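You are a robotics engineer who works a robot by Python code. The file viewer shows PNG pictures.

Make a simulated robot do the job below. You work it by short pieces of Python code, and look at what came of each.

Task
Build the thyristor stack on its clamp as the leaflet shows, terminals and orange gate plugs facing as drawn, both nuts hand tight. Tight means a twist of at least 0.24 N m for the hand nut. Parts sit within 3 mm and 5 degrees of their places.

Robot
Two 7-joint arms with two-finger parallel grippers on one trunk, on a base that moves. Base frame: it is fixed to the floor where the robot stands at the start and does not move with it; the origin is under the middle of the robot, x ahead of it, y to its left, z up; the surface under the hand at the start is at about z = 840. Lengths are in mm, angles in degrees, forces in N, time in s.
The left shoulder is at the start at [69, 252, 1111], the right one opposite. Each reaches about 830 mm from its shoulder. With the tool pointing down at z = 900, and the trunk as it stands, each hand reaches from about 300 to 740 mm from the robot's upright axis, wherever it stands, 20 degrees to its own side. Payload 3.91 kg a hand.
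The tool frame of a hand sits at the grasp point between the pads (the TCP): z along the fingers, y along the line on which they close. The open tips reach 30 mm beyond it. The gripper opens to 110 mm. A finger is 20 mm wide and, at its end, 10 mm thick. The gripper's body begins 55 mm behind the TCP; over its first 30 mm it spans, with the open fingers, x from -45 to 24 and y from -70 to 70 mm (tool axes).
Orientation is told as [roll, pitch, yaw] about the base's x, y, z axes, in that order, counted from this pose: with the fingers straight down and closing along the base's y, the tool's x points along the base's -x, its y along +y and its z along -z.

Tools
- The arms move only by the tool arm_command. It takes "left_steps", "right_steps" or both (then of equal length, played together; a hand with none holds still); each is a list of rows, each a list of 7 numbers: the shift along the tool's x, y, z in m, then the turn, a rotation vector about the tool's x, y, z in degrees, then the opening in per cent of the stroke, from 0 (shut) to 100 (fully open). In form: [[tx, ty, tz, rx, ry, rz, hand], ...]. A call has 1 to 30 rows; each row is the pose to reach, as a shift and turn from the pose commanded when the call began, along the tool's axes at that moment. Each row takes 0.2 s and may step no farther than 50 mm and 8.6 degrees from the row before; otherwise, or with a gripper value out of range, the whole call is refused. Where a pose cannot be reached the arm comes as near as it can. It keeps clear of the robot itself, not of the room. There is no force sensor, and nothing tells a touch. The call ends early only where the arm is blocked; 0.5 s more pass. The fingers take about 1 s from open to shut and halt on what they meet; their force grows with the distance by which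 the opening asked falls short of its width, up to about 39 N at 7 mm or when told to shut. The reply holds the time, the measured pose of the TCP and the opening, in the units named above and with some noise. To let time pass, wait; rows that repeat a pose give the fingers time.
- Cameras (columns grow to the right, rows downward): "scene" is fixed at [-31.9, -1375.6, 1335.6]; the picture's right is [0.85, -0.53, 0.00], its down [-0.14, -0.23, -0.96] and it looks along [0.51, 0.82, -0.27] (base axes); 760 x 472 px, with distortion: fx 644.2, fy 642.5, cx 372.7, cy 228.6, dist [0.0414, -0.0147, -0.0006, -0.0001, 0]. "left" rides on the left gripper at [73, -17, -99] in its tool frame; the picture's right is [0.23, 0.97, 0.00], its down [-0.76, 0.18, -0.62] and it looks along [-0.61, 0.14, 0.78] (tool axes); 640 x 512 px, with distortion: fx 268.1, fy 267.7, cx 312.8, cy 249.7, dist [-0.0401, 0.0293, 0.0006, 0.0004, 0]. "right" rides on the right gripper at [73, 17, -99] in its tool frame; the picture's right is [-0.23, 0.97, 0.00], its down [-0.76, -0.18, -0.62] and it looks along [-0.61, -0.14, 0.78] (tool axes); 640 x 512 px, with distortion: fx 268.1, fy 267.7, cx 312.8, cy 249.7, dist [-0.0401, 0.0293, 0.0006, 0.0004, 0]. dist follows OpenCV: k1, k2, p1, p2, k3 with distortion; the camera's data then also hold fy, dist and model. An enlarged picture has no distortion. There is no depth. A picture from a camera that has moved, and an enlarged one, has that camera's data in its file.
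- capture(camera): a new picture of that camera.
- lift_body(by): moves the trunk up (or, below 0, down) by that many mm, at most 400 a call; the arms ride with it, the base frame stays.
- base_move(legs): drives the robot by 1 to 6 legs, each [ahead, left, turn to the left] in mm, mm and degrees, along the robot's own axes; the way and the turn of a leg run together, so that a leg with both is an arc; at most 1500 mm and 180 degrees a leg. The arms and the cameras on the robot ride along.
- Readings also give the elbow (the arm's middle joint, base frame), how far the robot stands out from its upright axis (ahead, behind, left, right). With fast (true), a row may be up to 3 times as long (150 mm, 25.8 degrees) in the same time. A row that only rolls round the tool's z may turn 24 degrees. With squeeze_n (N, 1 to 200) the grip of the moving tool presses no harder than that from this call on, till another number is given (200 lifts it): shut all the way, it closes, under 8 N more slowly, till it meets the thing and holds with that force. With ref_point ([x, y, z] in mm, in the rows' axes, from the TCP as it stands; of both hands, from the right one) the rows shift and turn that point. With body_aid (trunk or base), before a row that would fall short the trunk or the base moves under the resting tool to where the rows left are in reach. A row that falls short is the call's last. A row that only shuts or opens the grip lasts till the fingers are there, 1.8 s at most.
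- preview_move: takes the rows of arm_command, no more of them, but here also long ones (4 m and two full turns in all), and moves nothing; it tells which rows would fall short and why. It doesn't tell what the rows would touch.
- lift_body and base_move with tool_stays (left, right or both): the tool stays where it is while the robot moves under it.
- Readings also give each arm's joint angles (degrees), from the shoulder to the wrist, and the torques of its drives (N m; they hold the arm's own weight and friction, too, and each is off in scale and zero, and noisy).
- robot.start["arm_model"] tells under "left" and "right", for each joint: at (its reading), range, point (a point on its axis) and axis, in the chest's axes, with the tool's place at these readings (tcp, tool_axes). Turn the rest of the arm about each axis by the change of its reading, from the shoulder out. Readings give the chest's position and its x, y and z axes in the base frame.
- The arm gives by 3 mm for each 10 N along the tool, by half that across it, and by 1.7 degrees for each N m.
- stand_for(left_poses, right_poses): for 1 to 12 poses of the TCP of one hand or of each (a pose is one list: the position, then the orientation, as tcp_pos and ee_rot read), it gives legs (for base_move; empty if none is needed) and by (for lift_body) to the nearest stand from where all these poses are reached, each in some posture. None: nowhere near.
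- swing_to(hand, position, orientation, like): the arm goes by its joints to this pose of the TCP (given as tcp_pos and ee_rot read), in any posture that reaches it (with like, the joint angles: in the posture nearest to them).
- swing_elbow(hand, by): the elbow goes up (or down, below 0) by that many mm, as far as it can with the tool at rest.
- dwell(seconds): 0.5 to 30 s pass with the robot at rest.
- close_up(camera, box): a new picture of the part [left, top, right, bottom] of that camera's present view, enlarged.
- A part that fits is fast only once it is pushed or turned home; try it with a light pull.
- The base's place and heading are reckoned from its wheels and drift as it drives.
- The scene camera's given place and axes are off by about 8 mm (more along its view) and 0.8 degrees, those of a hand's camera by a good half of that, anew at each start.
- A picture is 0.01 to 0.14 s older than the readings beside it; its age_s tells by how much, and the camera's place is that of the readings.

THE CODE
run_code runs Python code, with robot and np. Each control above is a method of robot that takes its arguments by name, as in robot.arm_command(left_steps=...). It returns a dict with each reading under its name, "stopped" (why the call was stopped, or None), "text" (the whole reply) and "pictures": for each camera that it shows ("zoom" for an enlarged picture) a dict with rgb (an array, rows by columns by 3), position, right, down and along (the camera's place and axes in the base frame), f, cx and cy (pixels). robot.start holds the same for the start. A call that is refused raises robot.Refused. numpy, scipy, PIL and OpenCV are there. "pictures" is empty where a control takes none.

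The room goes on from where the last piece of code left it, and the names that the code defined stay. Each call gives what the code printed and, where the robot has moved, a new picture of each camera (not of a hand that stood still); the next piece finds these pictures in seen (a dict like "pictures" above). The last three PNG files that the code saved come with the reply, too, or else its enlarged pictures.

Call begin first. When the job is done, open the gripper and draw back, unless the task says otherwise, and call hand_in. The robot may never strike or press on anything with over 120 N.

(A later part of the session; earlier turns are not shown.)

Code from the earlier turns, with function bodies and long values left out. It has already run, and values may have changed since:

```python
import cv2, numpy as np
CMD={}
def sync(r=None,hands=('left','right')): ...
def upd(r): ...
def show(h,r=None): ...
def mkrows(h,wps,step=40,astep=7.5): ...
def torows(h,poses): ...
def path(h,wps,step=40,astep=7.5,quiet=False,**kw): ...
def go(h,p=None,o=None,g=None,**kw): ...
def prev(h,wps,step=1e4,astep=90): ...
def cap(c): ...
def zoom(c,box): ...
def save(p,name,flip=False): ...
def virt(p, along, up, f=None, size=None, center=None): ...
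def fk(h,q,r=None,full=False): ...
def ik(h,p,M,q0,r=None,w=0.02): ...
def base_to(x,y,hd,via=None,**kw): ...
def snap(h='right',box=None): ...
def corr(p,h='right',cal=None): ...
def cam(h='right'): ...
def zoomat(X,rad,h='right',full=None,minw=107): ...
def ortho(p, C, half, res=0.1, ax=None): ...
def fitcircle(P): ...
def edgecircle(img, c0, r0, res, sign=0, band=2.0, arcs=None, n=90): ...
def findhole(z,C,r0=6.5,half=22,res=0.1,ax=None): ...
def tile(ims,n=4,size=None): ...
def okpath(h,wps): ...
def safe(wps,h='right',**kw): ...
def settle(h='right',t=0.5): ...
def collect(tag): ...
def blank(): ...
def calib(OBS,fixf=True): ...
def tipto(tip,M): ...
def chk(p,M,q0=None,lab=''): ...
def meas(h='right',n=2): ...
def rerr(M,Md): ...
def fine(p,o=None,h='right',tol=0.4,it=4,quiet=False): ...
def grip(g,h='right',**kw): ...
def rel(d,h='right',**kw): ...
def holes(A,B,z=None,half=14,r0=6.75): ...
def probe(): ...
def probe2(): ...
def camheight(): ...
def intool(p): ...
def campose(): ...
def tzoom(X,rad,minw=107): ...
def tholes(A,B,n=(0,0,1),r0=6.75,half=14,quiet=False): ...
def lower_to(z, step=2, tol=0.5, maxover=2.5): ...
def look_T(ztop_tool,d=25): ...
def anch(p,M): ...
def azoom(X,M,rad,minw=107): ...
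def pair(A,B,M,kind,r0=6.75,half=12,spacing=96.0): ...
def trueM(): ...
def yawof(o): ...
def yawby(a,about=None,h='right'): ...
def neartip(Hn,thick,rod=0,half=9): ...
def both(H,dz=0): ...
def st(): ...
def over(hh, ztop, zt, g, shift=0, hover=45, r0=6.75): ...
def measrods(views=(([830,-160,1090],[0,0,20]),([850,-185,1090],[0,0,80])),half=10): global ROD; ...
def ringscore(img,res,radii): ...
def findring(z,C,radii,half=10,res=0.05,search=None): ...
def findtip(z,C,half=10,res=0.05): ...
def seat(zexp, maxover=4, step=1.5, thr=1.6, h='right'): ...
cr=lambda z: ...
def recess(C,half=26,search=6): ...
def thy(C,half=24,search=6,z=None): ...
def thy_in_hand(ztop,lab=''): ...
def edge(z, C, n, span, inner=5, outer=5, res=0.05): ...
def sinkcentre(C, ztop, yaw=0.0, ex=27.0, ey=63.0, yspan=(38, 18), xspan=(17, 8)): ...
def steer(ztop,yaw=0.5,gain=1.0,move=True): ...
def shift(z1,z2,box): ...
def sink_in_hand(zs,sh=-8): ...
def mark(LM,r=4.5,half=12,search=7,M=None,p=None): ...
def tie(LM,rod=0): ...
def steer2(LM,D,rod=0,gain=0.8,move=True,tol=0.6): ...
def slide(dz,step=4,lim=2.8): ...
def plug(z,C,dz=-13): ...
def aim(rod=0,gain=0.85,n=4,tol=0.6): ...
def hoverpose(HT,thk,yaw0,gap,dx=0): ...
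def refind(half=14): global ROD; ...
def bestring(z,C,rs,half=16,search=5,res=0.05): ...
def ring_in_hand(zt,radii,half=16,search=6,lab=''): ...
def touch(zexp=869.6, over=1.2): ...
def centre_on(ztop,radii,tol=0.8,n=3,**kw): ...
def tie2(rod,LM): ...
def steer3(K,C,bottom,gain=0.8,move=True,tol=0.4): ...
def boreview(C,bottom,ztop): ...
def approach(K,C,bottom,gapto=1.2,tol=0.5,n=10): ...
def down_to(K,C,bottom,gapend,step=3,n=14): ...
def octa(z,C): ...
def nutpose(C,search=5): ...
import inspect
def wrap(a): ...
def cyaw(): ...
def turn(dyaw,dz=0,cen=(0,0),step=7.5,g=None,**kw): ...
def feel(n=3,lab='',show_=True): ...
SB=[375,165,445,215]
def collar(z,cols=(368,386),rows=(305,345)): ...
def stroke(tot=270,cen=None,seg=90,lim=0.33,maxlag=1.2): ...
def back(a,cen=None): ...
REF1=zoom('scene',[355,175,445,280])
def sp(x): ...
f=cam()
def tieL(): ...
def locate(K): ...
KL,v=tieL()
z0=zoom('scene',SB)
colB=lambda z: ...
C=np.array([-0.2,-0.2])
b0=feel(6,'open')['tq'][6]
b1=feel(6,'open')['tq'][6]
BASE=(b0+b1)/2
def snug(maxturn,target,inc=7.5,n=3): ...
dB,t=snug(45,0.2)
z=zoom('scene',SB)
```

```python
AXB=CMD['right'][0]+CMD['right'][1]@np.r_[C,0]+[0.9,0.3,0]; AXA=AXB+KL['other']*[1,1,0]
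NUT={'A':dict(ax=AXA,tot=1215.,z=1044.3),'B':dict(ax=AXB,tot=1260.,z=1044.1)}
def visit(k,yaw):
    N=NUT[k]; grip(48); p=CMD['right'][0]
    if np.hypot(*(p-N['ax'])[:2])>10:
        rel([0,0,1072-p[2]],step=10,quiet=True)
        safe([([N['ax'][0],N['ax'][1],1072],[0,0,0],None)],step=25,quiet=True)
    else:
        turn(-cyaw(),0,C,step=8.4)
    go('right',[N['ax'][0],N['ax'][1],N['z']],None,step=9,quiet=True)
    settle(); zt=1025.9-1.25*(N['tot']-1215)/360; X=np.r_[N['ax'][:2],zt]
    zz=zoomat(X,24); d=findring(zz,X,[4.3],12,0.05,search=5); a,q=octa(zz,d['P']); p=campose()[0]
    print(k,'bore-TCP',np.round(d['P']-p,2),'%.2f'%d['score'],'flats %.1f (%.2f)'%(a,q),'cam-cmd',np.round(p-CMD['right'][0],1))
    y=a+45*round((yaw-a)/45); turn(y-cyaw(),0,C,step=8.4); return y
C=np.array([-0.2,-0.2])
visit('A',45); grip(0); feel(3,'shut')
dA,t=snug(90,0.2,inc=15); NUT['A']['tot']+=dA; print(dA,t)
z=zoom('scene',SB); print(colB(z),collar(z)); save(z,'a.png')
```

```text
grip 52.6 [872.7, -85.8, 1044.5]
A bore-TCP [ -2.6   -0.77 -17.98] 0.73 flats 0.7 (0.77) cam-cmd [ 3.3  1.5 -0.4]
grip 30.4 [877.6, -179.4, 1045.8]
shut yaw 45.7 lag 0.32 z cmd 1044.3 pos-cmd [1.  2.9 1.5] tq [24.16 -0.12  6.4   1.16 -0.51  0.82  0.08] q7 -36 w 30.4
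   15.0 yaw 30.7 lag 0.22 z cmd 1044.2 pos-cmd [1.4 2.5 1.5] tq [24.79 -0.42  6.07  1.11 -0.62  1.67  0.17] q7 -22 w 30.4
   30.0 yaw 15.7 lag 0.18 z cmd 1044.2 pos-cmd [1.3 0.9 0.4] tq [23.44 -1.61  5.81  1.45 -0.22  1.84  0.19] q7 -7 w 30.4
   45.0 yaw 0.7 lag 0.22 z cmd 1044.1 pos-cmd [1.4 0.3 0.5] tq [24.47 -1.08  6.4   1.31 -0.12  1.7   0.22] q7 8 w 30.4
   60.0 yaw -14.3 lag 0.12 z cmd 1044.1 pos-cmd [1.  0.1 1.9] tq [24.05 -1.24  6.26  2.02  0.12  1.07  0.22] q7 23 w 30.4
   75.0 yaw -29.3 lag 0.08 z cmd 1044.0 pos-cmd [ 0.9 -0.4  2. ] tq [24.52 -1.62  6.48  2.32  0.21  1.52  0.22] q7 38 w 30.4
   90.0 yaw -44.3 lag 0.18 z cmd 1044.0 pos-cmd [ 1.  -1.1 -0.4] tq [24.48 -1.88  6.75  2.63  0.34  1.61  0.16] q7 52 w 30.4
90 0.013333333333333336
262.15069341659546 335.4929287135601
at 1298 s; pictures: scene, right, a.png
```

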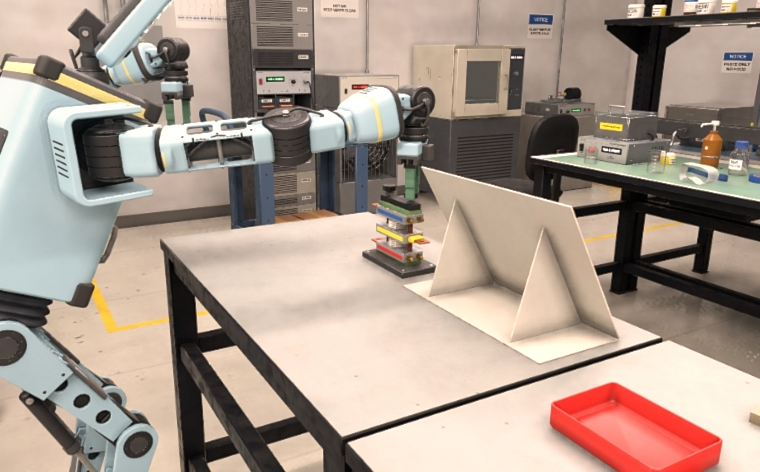

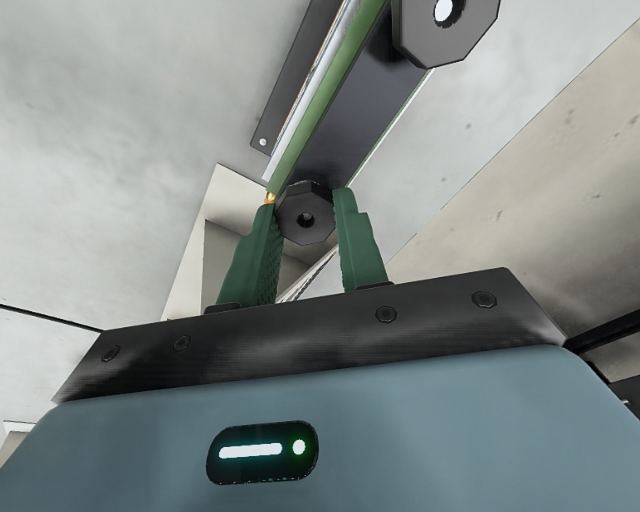

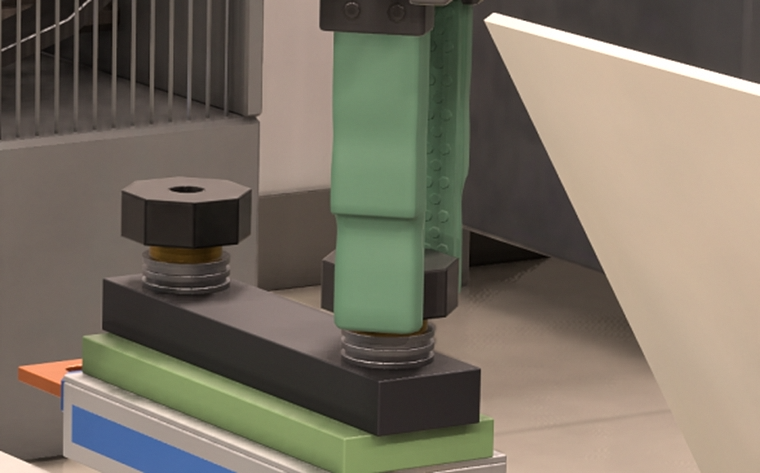

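```python
def topz(k): return 1025.9-1.25*(NUT[k]['tot']-1215)/360
def bore(k):
    r=settle(); zd=(campose()[0][2]+r['right_tcp_pos'][2])/2-topz(k); M=trueM(); X=M@np.array([0,0,zd])
    d=findring(azoom(X,M,10),X,[4.3],12,0.05,search=5); return M.T@d['P'],d['score']
def take(k,yaw):
    global C
    C=np.array([0,-0.2]); visit(k,yaw)
    for i in range(2):
        c,s=bore(k); e=CMD['right'][1]@np.array([c[0],c[1]+0.2,0])
        if np.hypot(*e[:2])<0.8 or s<0.45: break
        rel([e[0]*0.7,e[1]*0.7,0],quiet=True)
    grip(0); c,s=bore(k); print('  bore in hand',c,'%.2f'%s)
    if s>0.45: C=np.array([c[0],-0.2])
    return feel(2,'shut')
def work(k,maxturn,target,inc=15,yaw=45):
    take(k,yaw); d,t=snug(maxturn,target,inc=inc); NUT[k]['tot']+=d
    z=zoom('scene',SB); save(z,'a.png'); print(k,'turned',d,'torque %.2f'%t,'total',NUT[k]['tot']); return d,t
NUT['A']['ax']=NUT['A']['ax']+[-0.5,0.3,0]
d,t=work('B',90,0.2)
```

```text
grip 52.5 [878.5, -181.4, 1043.3]
B bore-TCP [ -2.55  -1.38 -18.08] 0.66 flats 0.4 (0.78) cam-cmd [ 3.2  2.2 -0.3]
grip 30.4 [873.8, -85.2, 1044.4]
  bore in hand [ 0.18 -0.46 19.14] 0.56
shut yaw 45.4 lag -0.12 z cmd 1044.1 pos-cmd [3.  0.2 0.3] tq [24.58 -0.62  7.01  1.49 -0.09  0.01  0.14] q7 -23 w 30.4
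   15.0 yaw 30.4 lag 0.08 z cmd 1044.0 pos-cmd [ 3.1 -0.   0.4] tq [24.26 -0.86  6.98  1.59  0.05  0.09  0.2 ] q7 -8 w 30.4
   30.0 yaw 15.4 lag 0.08 z cmd 1044.0 pos-cmd [2.6 0.1 0.8] tq [25.02 -0.59  7.24  1.22 -0.3   0.66  0.23] q7 6 w 30.4
   45.0 yaw 0.4 lag -0.32 z cmd 1043.9 pos-cmd [ 2.6 -0.2  0.9] tq [23.78 -2.27  7.63  2.43  0.88 -0.02  0.22] q7 22 w 30.4
   60.0 yaw -14.6 lag -0.12 z cmd 1043.9 pos-cmd [ 2.  -1.2  0.8] tq [24.52 -1.59  7.44  2.36  0.56  0.77  0.21] q7 36 w 30.4
   75.0 yaw -29.6 lag 0.08 z cmd 1043.8 pos-cmd [ 1.9 -1.5  0.9] tq [24.29 -1.9   7.64  2.21  0.59  0.67  0.18] q7 52 w 30.4
   90.0 yaw -44.6 lag 0.28 z cmd 1043.8 pos-cmd [ 1.7 -0.3 -0.7] tq [24.44 -2.07  7.71  2.42  0.63  0.68  0.27] q7 66 w 30.4
B turned 90 torque 0.12 total 1350.0
at 1324 s; pictures: scene, right, a.png
```

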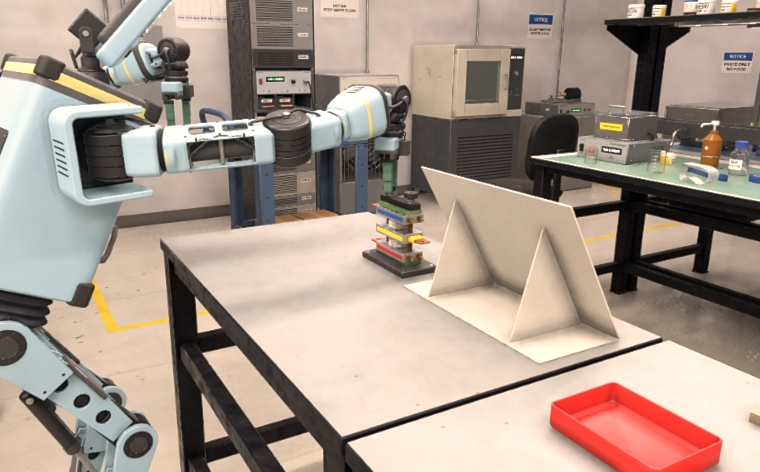

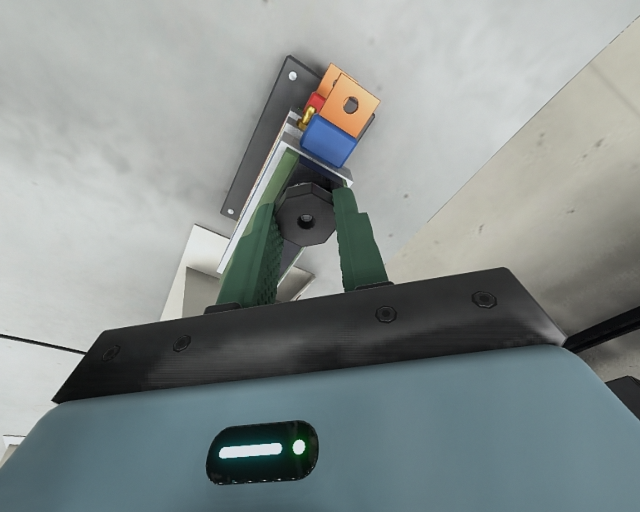

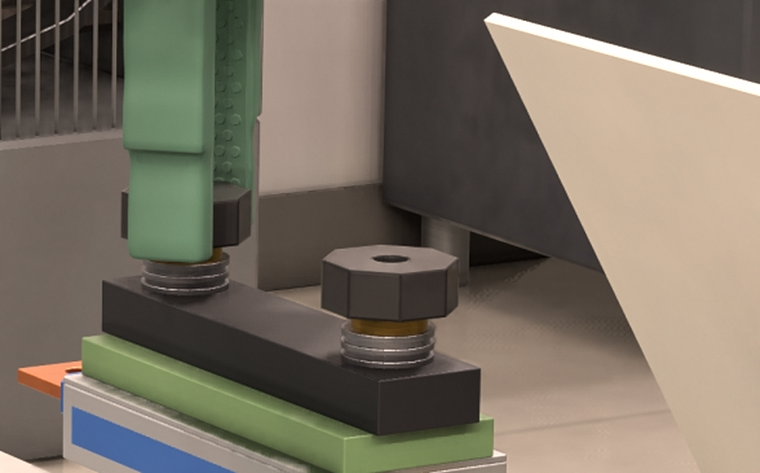

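```python
def keep(k): NUT[k]['ax']=CMD['right'][0]+CMD['right'][1]@np.r_[C,0]
keep('B')
d,t=work('A',90,0.3); keep('A')
d,t=work('B',90,0.3); keep('B')
```

```text
grip 52.6 [873.0, -86.0, 1044.2]
A bore-TCP [ -1.02   0.16 -18.38] 0.76 flats 0.5 (0.76) cam-cmd [ 1.8 -0.8 -0.3]
grip 30.7 [876.1, -181.8, 1045.5]
  bore in hand [ 0.   -0.28 18.97] 0.68
shut yaw 45.5 lag 0.03 z cmd 1044.3 pos-cmd [ 0.8 -0.7  1.2] tq [24.79 -0.64  6.42  1.04 -0.67  1.54  0.06] q7 -36 w 30.7
   15.0 yaw 30.5 lag 0.03 z cmd 1044.2 pos-cmd [ 0.9 -0.8  1.3] tq [23.4  -0.37  5.86  0.79 -0.63  1.5   0.21] q7 -21 w 30.7
   30.0 yaw 15.5 lag 0.23 z cmd 1044.2 pos-cmd [ 0.9 -0.9  1.2] tq [22.75 -1.8   6.07  1.44 -0.17  1.17  0.23] q7 -6 w 30.7
   45.0 yaw 0.5 lag 0.43 z cmd 1044.1 pos-cmd [ 0.9 -1.1  1.3] tq [23.07 -2.49  6.38  1.92  0.13  1.51  0.26] q7 9 w 30.7
   60.0 yaw -14.5 lag 0.20 z cmd 1044.1 pos-cmd [ 0.8 -1.1  1.2] tq [22.87 -1.81  6.21  1.7   0.19  1.19  0.22] q7 24 w 30.7
   75.0 yaw -29.5 lag 0.33 z cmd 1044.0 pos-cmd [ 0.8 -1.2  1.3] tq [22.82 -2.31  6.44  2.05  0.32  1.42  0.24] q7 38 w 30.7
   90.0 yaw -44.5 lag 0.13 z cmd 1044.0 pos-cmd [ 0.9 -1.1  1.2] tq [22.86 -2.01  6.05  2.34  0.18  1.8   0.22] q7 54 w 30.7
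A turned 90 torque 0.08 total 1395.0
grip 52.6 [879.5, -182.6, 1044.2]
B bore-TCP [  0.35  -0.63 -17.3 ] 0.62 flats 0.7 (0.78) cam-cmd [ 2.1 -0.4 -1.4]
grip 30.5 [872.6, -86.6, 1043.5]
  bore in hand [-0.03 -0.39 17.45] 0.57
shut yaw 45.7 lag -0.08 z cmd 1044.1 pos-cmd [ 2.6 -1.2 -0.6] tq [24.78 -0.42  7.16  1.73 -0.1   0.06  0.15] q7 -24 w 30.5
   15.0 yaw 30.7 lag 0.32 z cmd 1044.0 pos-cmd [ 2.6 -1.3 -0.6] tq [24.3  -0.96  7.    1.8   0.03 -0.04  0.17] q7 -9 w 30.5
   30.0 yaw 15.7 lag 0.42 z cmd 1044.0 pos-cmd [ 2.7 -1.6 -0.6] tq [24.4  -0.61  6.68  1.74  0.04 -0.02  0.17] q7 6 w 30.5
   45.0 yaw 0.7 lag 0.12 z cmd 1043.9 pos-cmd [ 2.6 -1.8 -0.6] tq [25.43 -1.54  7.67  2.6   0.26  0.58  0.23] q7 21 w 30.5
   60.0 yaw -14.3 lag -0.18 z cmd 1043.9 pos-cmd [ 3.1 -0.7 -0.3] tq [25.58 -2.04  7.7   3.04  0.27  0.44  0.24] q7 36 w 30.5
   75.0 yaw -29.3 lag 0.12 z cmd 1043.8 pos-cmd [ 2.9 -0.8 -0.3] tq [26.75 -1.69  7.77  3.16  0.2   0.9   0.24] q7 51 w 30.5
   90.0 yaw -44.3 lag 0.22 z cmd 1043.8 pos-cmd [ 2.8 -0.9 -0.3] tq [25.99 -1.99  7.69  3.07  0.31  0.58  0.26] q7 66 w 30.5
B turned 90 torque 0.11 total 1440.0
at 1374 s; pictures: scene, a.png
```

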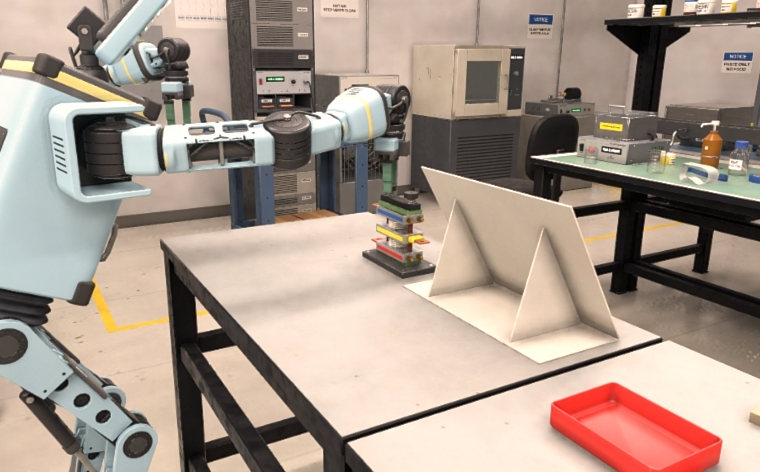

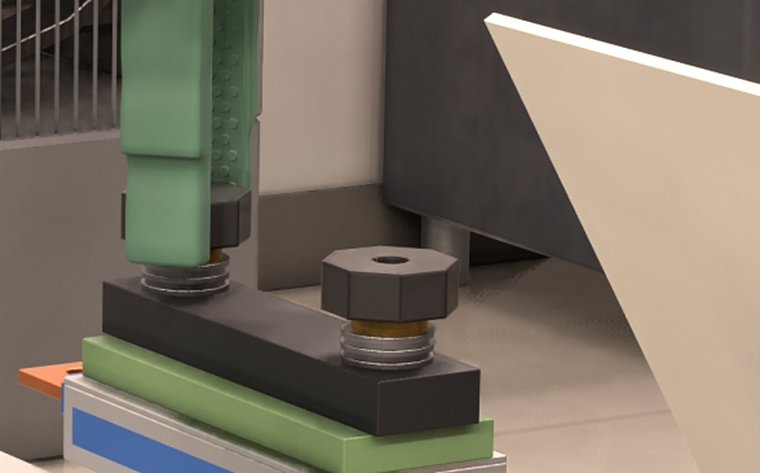

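```python
d,t=work('A',90,0.3); keep('A')
d,t=work('B',90,0.3); keep('B')
save(zoom('scene',[355,175,445,280]),'b.png')
```

```text
grip 52.7 [873.9, -85.1, 1044.1]
A bore-TCP [ -2.14  -0.93 -17.77] 0.75 flats 0.6 (0.76) cam-cmd [ 3.9  0.4 -1.3]
grip 30.4 [875.9, -181.6, 1043.8]
  bore in hand [ 0.36 -0.42 17.63] 0.69
shut yaw 45.6 lag 0.15 z cmd 1044.3 pos-cmd [ 1.7 -0.8 -0.5] tq [23.02 -1.    6.22  1.78 -0.02  0.02  0.14] q7 -36 w 30.4
   15.0 yaw 30.6 lag -0.09 z cmd 1044.2 pos-cmd [ 1.8 -1.  -0.4] tq [23.11 -2.16  6.24  2.47  0.43  0.38  0.29] q7 -21 w 30.4
   30.0 yaw 15.6 lag 0.18 z cmd 1044.2 pos-cmd [ 1.9 -1.1 -0.5] tq [22.29 -2.46  6.16  2.8   0.68 -0.48  0.24] q7 -6 w 30.4
   45.0 yaw 0.6 lag 0.08 z cmd 1044.1 pos-cmd [ 1.8 -0.9 -0.4] tq [22.32 -1.81  6.44  2.87  0.87 -0.45  0.26] q7 9 w 30.4
   60.0 yaw -14.4 lag 0.18 z cmd 1044.1 pos-cmd [ 1.7 -1.1 -0.5] tq [23.86 -2.1   6.88  3.12  0.81 -0.32  0.28] q7 24 w 30.4
   75.0 yaw -29.4 lag -0.05 z cmd 1044.0 pos-cmd [ 2.1 -2.1 -0.1] tq [22.73 -2.2   6.42  3.07  0.94 -0.32  0.28] q7 39 w 30.4
   90.0 yaw -44.4 lag 0.15 z cmd 1044.0 pos-cmd [ 1.9 -2.3 -0.2] tq [22.58 -2.67  6.41  3.33  1.09 -0.01  0.29] q7 53 w 30.4
A turned 90 torque 0.15 total 1485.0
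grip 52.7 [876.1, -181.5, 1042.4]
B bore-TCP [  1.3   -0.1  -19.01] 0.61 flats 0.9 (0.77) cam-cmd [ 1.4 -0.5  0. ]
grip 30.4 [872.9, -85.1, 1042.8]
  bore in hand [ 0.15 -0.35 17.72] 0.58
shut yaw 45.9 lag 0.15 z cmd 1044.1 pos-cmd [ 2.8  0.5 -1.3] tq [24.84 -0.04  7.03  1.33 -0.44  0.56  0.16] q7 -24 w 30.4
   15.0 yaw 30.9 lag 0.25 z cmd 1044.0 pos-cmd [ 2.9  0.4 -1.2] tq [24.34 -0.66  6.98  1.88  0.11 -0.05  0.2 ] q7 -9 w 30.4
   30.0 yaw 15.9 lag 0.35 z cmd 1044.0 pos-cmd [ 2.9  0.2 -1.3] tq [24.61 -0.59  6.72  2.25  0.08  0.01  0.2 ] q7 5 w 30.4
   45.0 yaw 0.9 lag 0.05 z cmd 1043.9 pos-cmd [ 1.4 -1.   0.9] tq [24.14 -0.57  6.57  2.41  0.06  0.05  0.2 ] q7 21 w 30.4
   60.0 yaw -14.1 lag 0.05 z cmd 1043.9 pos-cmd [ 1.3 -1.1  0.8] tq [24.4  -1.54  7.26  2.32  0.23  0.63  0.26] q7 36 w 30.4
   75.0 yaw -29.1 lag 1.55 z cmd 1043.8 pos-cmd [ 2.6 -0.5 -0.4] tq [24.33 -1.17  7.53  1.96  0.35  0.43  1.39] q7 50 w 31.3
B turned 75 torque 1.25 total 1515.0
at 1421 s; pictures: scene, right, a.png, b.png
```

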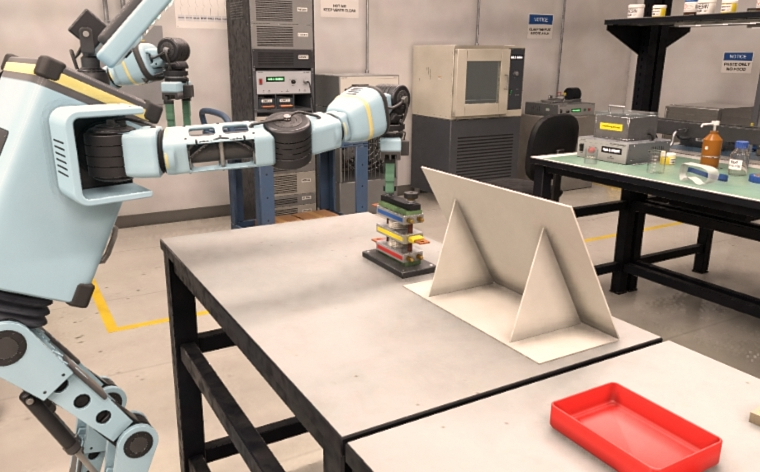

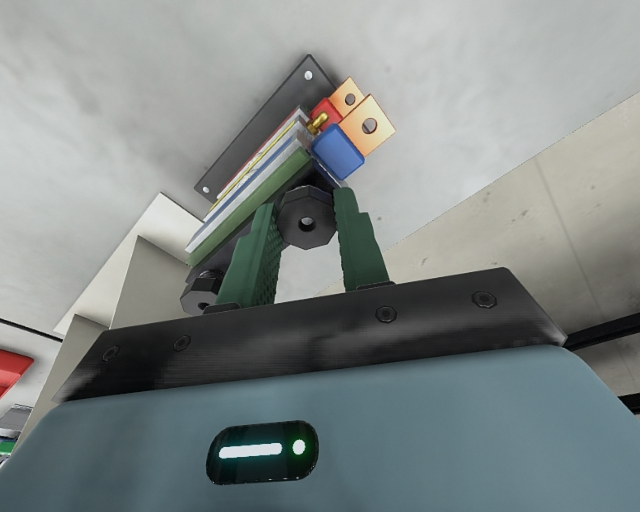

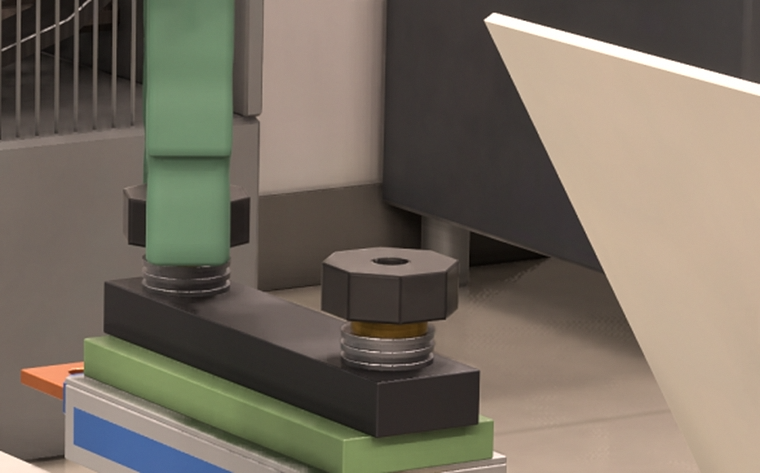

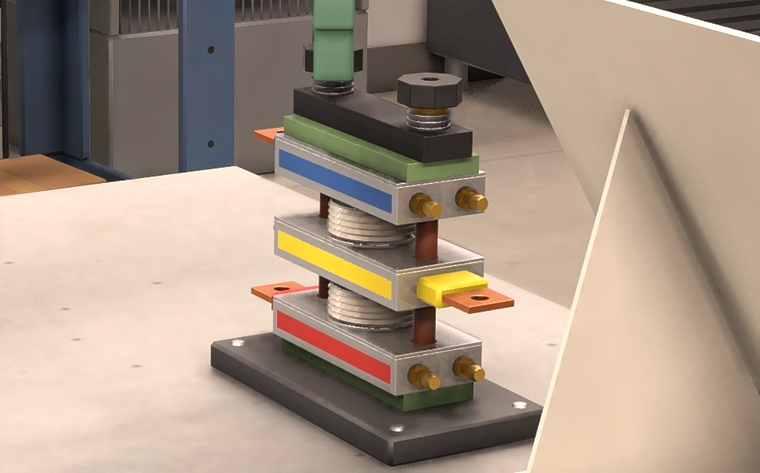

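```python
take('A',45)
d,t=snug(45,0.5,inc=2.0,n=2); NUT['A']['tot']+=d; keep('A'); print(d,t)
feel(5,'hold')
save(zoom('scene',SB),'a.png')
```

```text
grip 53.4 [872.3, -84.6, 1043.2]
A bore-TCP [ -0.72  -0.74 -17.33] 0.73 flats 0.5 (0.76) cam-cmd [ 3.4  0.2 -2. ]
grip 30.4 [877.1, -180.4, 1044.3]
  bore in hand [-0.74 -0.54 19.12] 0.66
shut yaw 45.5 lag -0.10 z cmd 1044.3 pos-cmd [2.9 1.2 0. ] tq [23.48 -1.    6.49  1.94  0.   -0.    0.12] q7 -36 w 30.4
    2.0 yaw 43.5 lag 0.15 z cmd 1044.3 pos-cmd [2.9 1.2 0. ] tq [22.46 -0.6   5.9   1.56 -0.2   0.64  0.29] q7 -34 w 30.4
    4.0 yaw 41.5 lag 0.35 z cmd 1044.3 pos-cmd [2.9 1.2 0. ] tq [22.52 -0.88  5.73  1.55 -0.22  0.66  0.29] q7 -32 w 30.4
    6.0 yaw 39.5 lag 0.35 z cmd 1044.3 pos-cmd [2.9 1.1 0. ] tq [23.86 -0.72  6.2   1.7  -0.28  0.74  0.26] q7 -30 w 30.4
    8.0 yaw 37.5 lag 0.10 z cmd 1044.3 pos-cmd [2.9 1.  0. ] tq [23.8  -0.66  5.98  1.43 -0.31  0.78  0.34] q7 -28 w 30.4
   10.0 yaw 35.5 lag 0.20 z cmd 1044.3 pos-cmd [3. 1. 0.] tq [23.7  -1.2   6.51  2.14 -0.11  1.21  0.26] q7 -26 w 30.4
   12.0 yaw 33.5 lag 0.35 z cmd 1044.3 pos-cmd [3. 1. 0.] tq [23.98 -0.74  6.04  1.59 -0.34  0.78  0.3 ] q7 -24 w 30.4
   14.0 yaw 31.5 lag 0.20 z cmd 1044.3 pos-cmd [ 3.   1.  -0.1] tq [23.72 -0.84  6.07  1.6  -0.3   0.87  0.36] q7 -22 w 30.4
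   16.0 yaw 29.5 lag 0.15 z cmd 1044.2 pos-cmd [ 3.   0.9 -0. ] tq [23.64 -1.76  6.6   2.7   0.31  0.5   0.34] q7 -20 w 30.4
   18.0 yaw 27.5 lag 0.20 z cmd 1044.2 pos-cmd [ 3.   0.9 -0. ] tq [21.58 -1.72  5.8   1.96  0.22 -0.16  0.29] q7 -18 w 30.4
   20.0 yaw 25.5 lag 0.25 z cmd 1044.2 pos-cmd [ 3.1  0.9 -0. ] tq [21.48 -1.34  5.52  1.56  0.18 -0.26  0.34] q7 -16 w 30.4
   22.0 yaw 23.5 lag 0.25 z cmd 1044.2 pos-cmd [ 3.1  0.8 -0. ] tq [21.3  -1.34  5.53  1.88  0.17 -0.24  0.31] q7 -14 w 30.4
   24.0 yaw 21.5 lag 0.30 z cmd 1044.2 pos-cmd [ 3.1  0.7 -0. ] tq [21.39 -1.27  5.37  2.15  0.2  -0.26  0.32] q7 -12 w 30.4
   26.0 yaw 19.5 lag 1.20 z cmd 1044.2 pos-cmd [ 3.1  0.7 -0. ] tq [23.26 -0.78  6.02  1.66  0.04 -0.26  1.02] q7 -11 w 30.4
26.0 0.8783333333333332
hold yaw 19.5 lag 1.20 z cmd 1044.2 pos-cmd [ 3.2  0.7 -0. ] tq [23.07 -0.5   6.05  1.79 -0.01 -0.19  1.03] q7 -11 w 30.4
at 1453 s; pictures: scene, right, a.png
```

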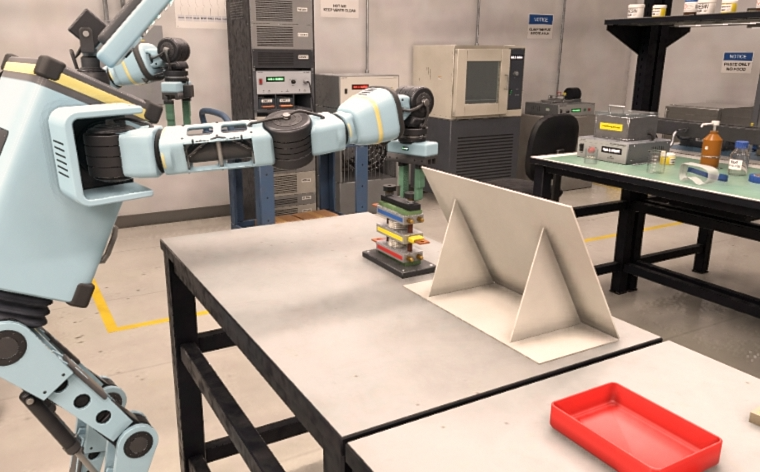

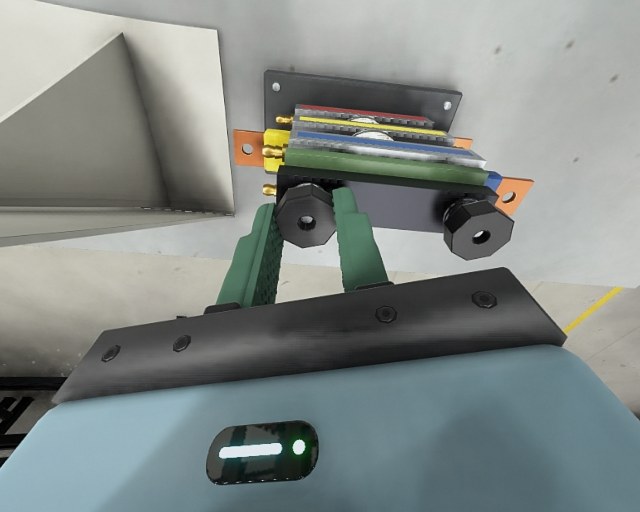

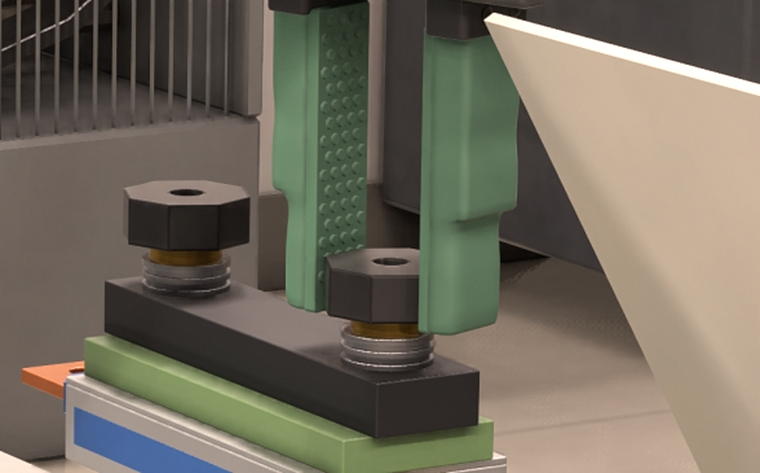

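```python
NUT['B']['tot']=1508.
take('B',20)
d,t=snug(10,0.5,inc=0.8,n=3); print(d,t); feel(4,'hold')
```

```text
grip 52.5 [877.1, -180.7, 1044.2]
B bore-TCP [ -0.83  -1.47 -16.83] 0.71 flats -21.7 (0.77) cam-cmd [ 3.1  0.3 -2.4]
grip 30.3 [872.0, -86.0, 1044.1]
  bore in hand [-0.22 -0.37 18.08] 0.61
shut yaw 23.3 lag 0.14 z cmd 1044.1 pos-cmd [ 2.  -0.2  0. ] tq [24.38 -0.12  6.88  1.59 -0.19  0.03  0.13] q7 -1 w 30.3
    0.8 yaw 22.5 lag 0.81 z cmd 1044.1 pos-cmd [ 1.9 -0.2  0. ] tq [24.02  0.53  6.73  1.07 -0.29 -0.62  0.45] q7 -1 w 30.3
    1.6 yaw 21.7 lag 1.24 z cmd 1044.1 pos-cmd [ 1.9 -0.2  0. ] tq [23.87  0.8   6.78  0.93 -0.3  -0.62  1.07] q7 -0 w 30.3
1.6 0.9199999999999999
hold yaw 21.7 lag 1.24 z cmd 1044.1 pos-cmd [ 1.9 -0.2  0. ] tq [23.95  0.86  6.76  0.94 -0.32 -0.68  1.04] q7 -0 w 30.3
at 1469 s; pictures: scene, right, 3614_zoom.png, 3621_zoom.png, 3628_zoom.png
```

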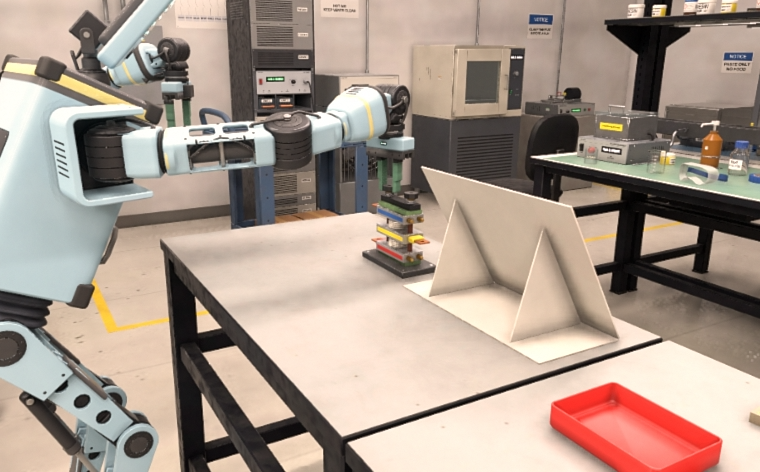

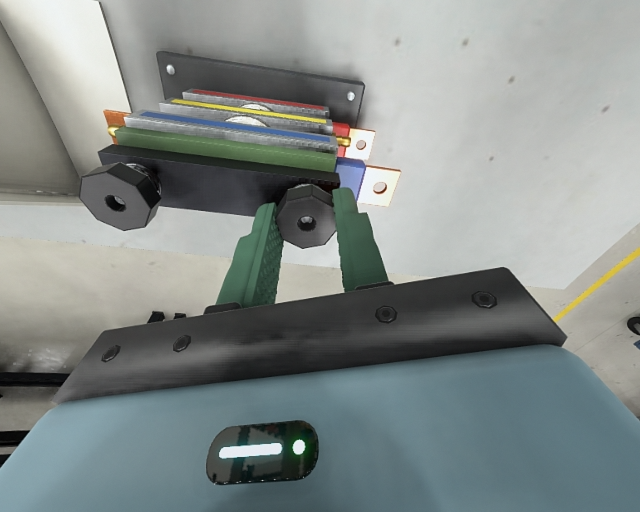

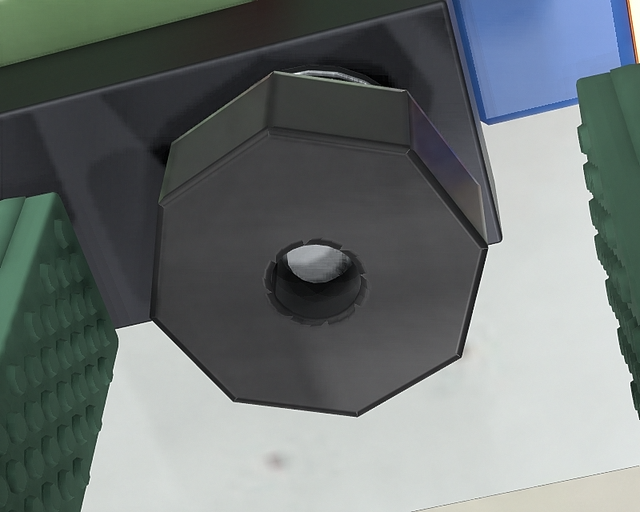

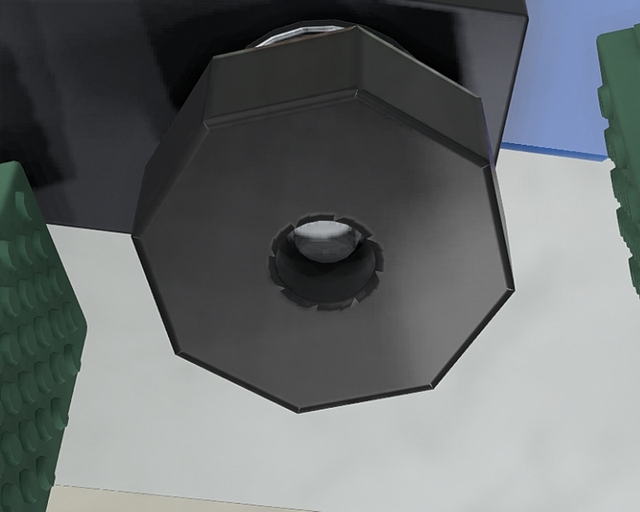

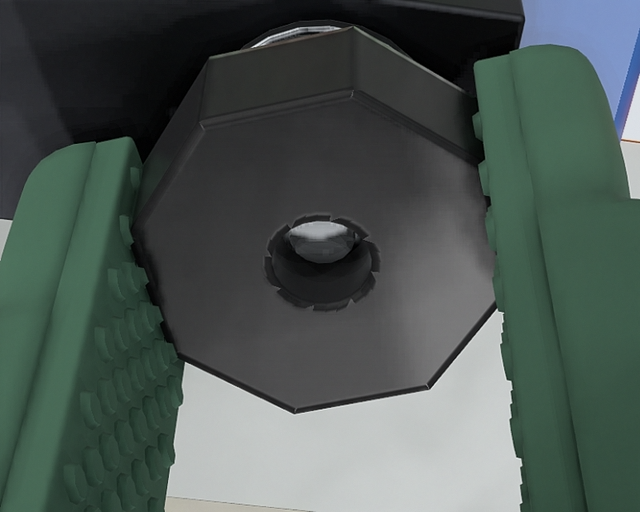

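```python
grip(55); rel([0,0,1095-CMD['right'][0][2]],step=10,quiet=True)
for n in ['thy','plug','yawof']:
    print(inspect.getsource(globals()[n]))
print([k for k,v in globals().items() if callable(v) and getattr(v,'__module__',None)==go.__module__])
REF2=zoom('scene',[355,175,445,280]); save(np.hstack([REF1['rgb'][:,180:560],REF2['rgb'][:,180:560]]),'a.png')
```

```text
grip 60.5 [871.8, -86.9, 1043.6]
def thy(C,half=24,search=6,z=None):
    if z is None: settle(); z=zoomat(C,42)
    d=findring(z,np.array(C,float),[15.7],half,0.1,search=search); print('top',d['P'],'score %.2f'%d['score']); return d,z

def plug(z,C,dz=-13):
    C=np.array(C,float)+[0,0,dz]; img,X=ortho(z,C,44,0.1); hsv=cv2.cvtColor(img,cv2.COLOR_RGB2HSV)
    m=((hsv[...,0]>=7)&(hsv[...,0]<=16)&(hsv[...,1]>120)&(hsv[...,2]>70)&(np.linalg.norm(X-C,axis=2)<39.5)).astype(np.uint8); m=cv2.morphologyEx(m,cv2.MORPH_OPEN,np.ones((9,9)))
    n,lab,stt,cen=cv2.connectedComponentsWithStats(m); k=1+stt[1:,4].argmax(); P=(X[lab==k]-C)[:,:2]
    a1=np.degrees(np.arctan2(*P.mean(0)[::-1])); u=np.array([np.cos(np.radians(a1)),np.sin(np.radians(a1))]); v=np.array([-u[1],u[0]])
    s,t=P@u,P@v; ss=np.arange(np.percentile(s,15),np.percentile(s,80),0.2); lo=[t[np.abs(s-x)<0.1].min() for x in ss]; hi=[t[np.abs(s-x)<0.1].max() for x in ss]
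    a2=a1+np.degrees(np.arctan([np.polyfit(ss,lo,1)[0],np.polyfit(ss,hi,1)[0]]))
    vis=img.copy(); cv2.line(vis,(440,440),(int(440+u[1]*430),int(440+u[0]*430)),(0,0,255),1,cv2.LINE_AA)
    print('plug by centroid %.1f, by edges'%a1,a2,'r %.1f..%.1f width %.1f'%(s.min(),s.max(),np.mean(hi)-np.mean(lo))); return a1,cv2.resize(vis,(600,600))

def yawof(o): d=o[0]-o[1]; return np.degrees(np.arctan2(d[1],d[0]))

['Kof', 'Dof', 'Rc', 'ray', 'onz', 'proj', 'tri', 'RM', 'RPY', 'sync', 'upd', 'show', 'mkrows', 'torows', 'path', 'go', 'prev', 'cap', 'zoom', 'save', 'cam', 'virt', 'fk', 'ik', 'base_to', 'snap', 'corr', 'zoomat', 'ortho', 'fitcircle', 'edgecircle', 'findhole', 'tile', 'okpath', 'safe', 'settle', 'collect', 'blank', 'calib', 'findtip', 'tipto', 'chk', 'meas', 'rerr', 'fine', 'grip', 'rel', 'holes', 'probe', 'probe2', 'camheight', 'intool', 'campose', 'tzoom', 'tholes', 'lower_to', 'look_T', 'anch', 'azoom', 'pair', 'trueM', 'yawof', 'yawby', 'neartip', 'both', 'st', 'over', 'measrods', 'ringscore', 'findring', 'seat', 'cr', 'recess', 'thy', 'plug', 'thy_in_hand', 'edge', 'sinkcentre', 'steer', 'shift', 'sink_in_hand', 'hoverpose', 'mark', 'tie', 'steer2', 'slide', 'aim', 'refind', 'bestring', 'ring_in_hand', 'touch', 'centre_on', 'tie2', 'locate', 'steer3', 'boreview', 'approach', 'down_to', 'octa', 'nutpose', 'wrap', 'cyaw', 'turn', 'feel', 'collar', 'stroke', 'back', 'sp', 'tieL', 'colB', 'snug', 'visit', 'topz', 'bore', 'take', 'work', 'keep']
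at 1471 s; pictures: scene, right, a.png
```

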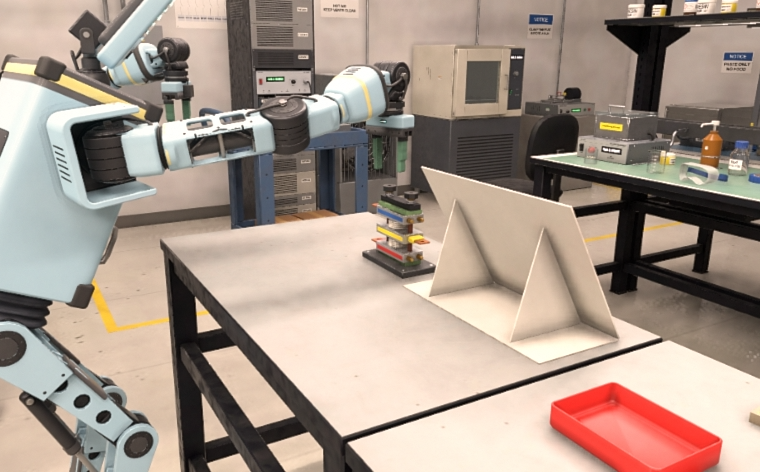

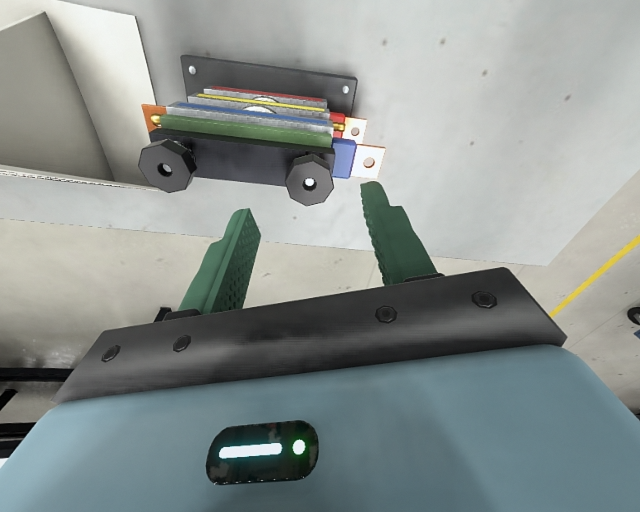

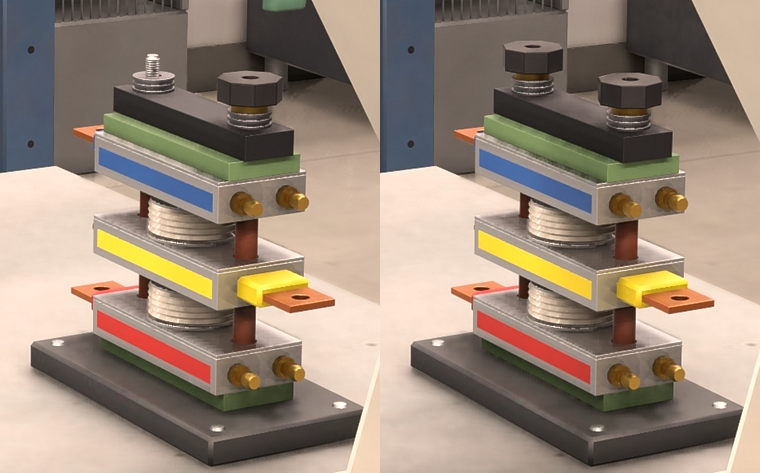

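```python
safe([([875,-60,1095],[0,0,-60],55),([885,-40,1085],[0,0,-138],55)],step=25)
print(okpath('right',[([925,-40,1050],[0,0,-145],55)]))
safe([([915,-40,1055],[0,0,-140],55)],step=15); settle()
f=cam(); CEN=np.array([874.,-134,0]); zp=zoomat(CEN+[22,20,925],60,full=f); save(zp,'a.png')
```

```text
right pos [885.6, -38.5, 1085.1] rot [0.2, 0.2, -138.1] w 60.5 q [123.7, 15.7, -66.5, 20.5, 68.1, -105.5, 152.9] stop None t 1476.2
   err [0.6 1.5 0.1] [-0.02 -0.28 -0.1 ]
PREVIEW: right hand would fall short: row 1 (row 1: the arm is stretched; short by 48.0 mm and 7.0 degrees; no clear posture reaches the last pose from here; it does with the base 100.0 mm ahead and 0.0 to the left; it does with the tool turned by [17.0, -25.0, 0.0] degrees about the base axes; with body_aid the robot looks for a place from which the rows are in reach)
False
PREVIEW: right hand would fall short: row 1 (row 1: the arm is stretched; short by 36.0 mm and 2.0 degrees; no clear posture reaches the last pose from here; it does with the base 100.0 mm ahead and 0.0 to the left; it does with the tool turned by [19.0, -23.0, 0.0] degrees about the base axes; with body_aid the robot looks for a place from which the rows are in reach)
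Traceback (most recent call last):
  File "code162", line 3, in <module>
    safe([([915,-40,1055],[0,0,-140],55)],step=15); settle()
    ~~~~^^^^^^^^^^^^^^^^^^^^^^^^^^^^^^^^^^^^^^^^^^
  File "code37", line 8, in safe
    if not okpath(h,wps): raise RuntimeError('not reachable')
                          ^^^^^^^^^^^^^^^^^^^^^^^^^^^^^^^^^^^
RuntimeError: not reachable
at 1476 s; pictures: scene, right
```

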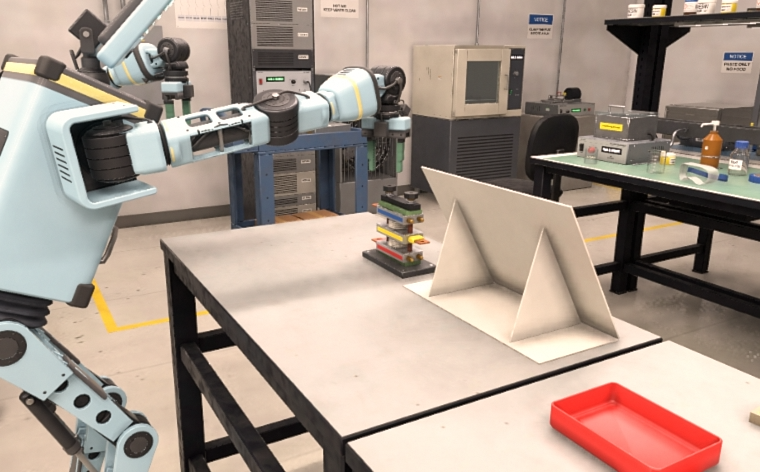

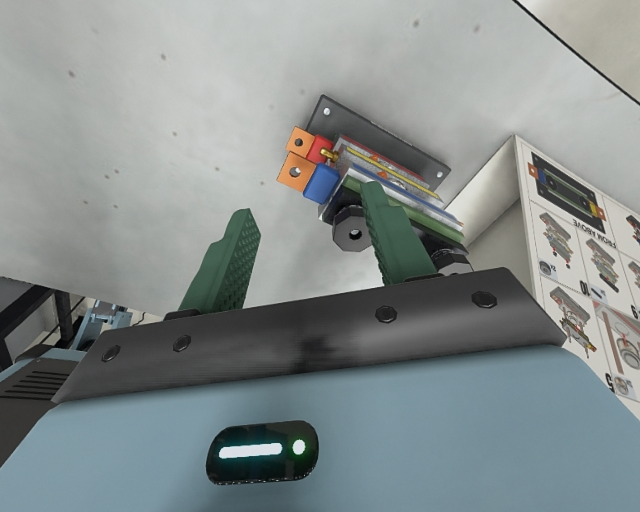

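```python
CEN=np.array([874.,-134,0])
safe([([880,-90,1068],[0,0,-140],55)],step=15,quiet=True); settle()
f1=cam(); zp1=zoomat(CEN+[24,20,925],45,full=f1); save(zp1,'a.png')
safe([([872,40,1068],[0,0,-135],55),([875,45,985],[0,0,-135],55)],step=20); settle()
f2=cam(); zp2=zoomat(CEN+[24,20,925],50,full=f2); save(zp2,'b.png')
```

```text
right pos [877.3, 44.6, 984.2] rot [0.6, 0.1, -134.9] w 60.5 q [112.1, 13.6, -65.9, 33.3, 67.9, -99.0, 163.5] stop None t 1480.7
   err [ 2.3 -0.4 -0.8] [-0.35 -0.5   0.1 ]
at 1481 s; pictures: scene, right, a.png, b.png
```

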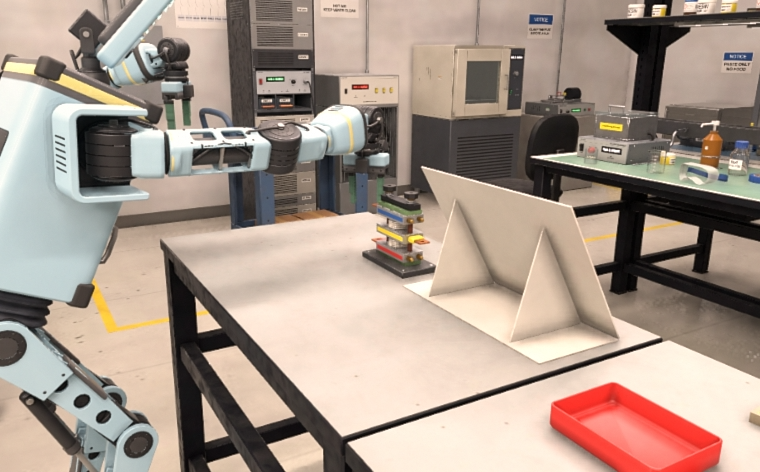

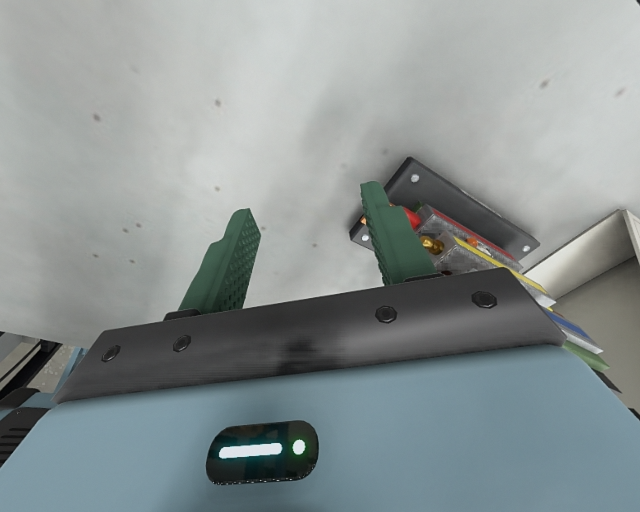

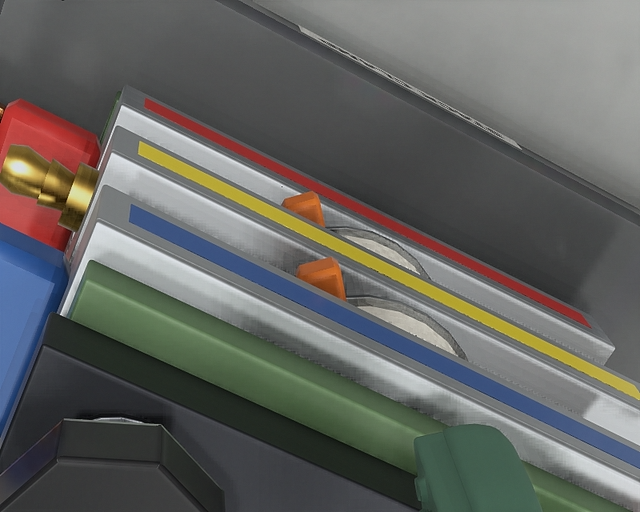

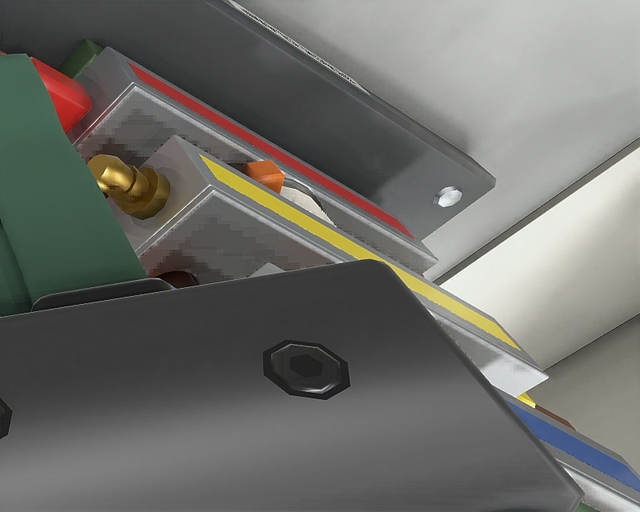

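```python
safe([([872,40,1068],[0,0,-135],55),([880,-85,1068],[0,0,-140],75)],step=20,quiet=True); settle()
V=[]
def views():
    f=cam(); o={}
    o['pl']=zoomat(CEN+[26,22,922],22,full=f)
    X=np.array([872.,-86,1024.9]); d=findring(zoomat(X,16,full=f),X,[4.3],11,0.05,search=5); o['B']=d['P']; print('nut B',d['P'],'%.2f'%d['score'])
    return o
V.append(views()); save(V[0]['pl'],'a.png')
img,X=ortho(V[0]['pl'],CEN+[26,22,945],16,0.04); save(img,'b.png')
img,X=ortho(V[0]['pl'],CEN+[26,22,898],16,0.04); save(img,'c.png')
```

```text
nut B [ 870.3   -86.55 1024.9 ] 0.65
at 1485 s; pictures: scene, right, a.png, b.png, c.png
```

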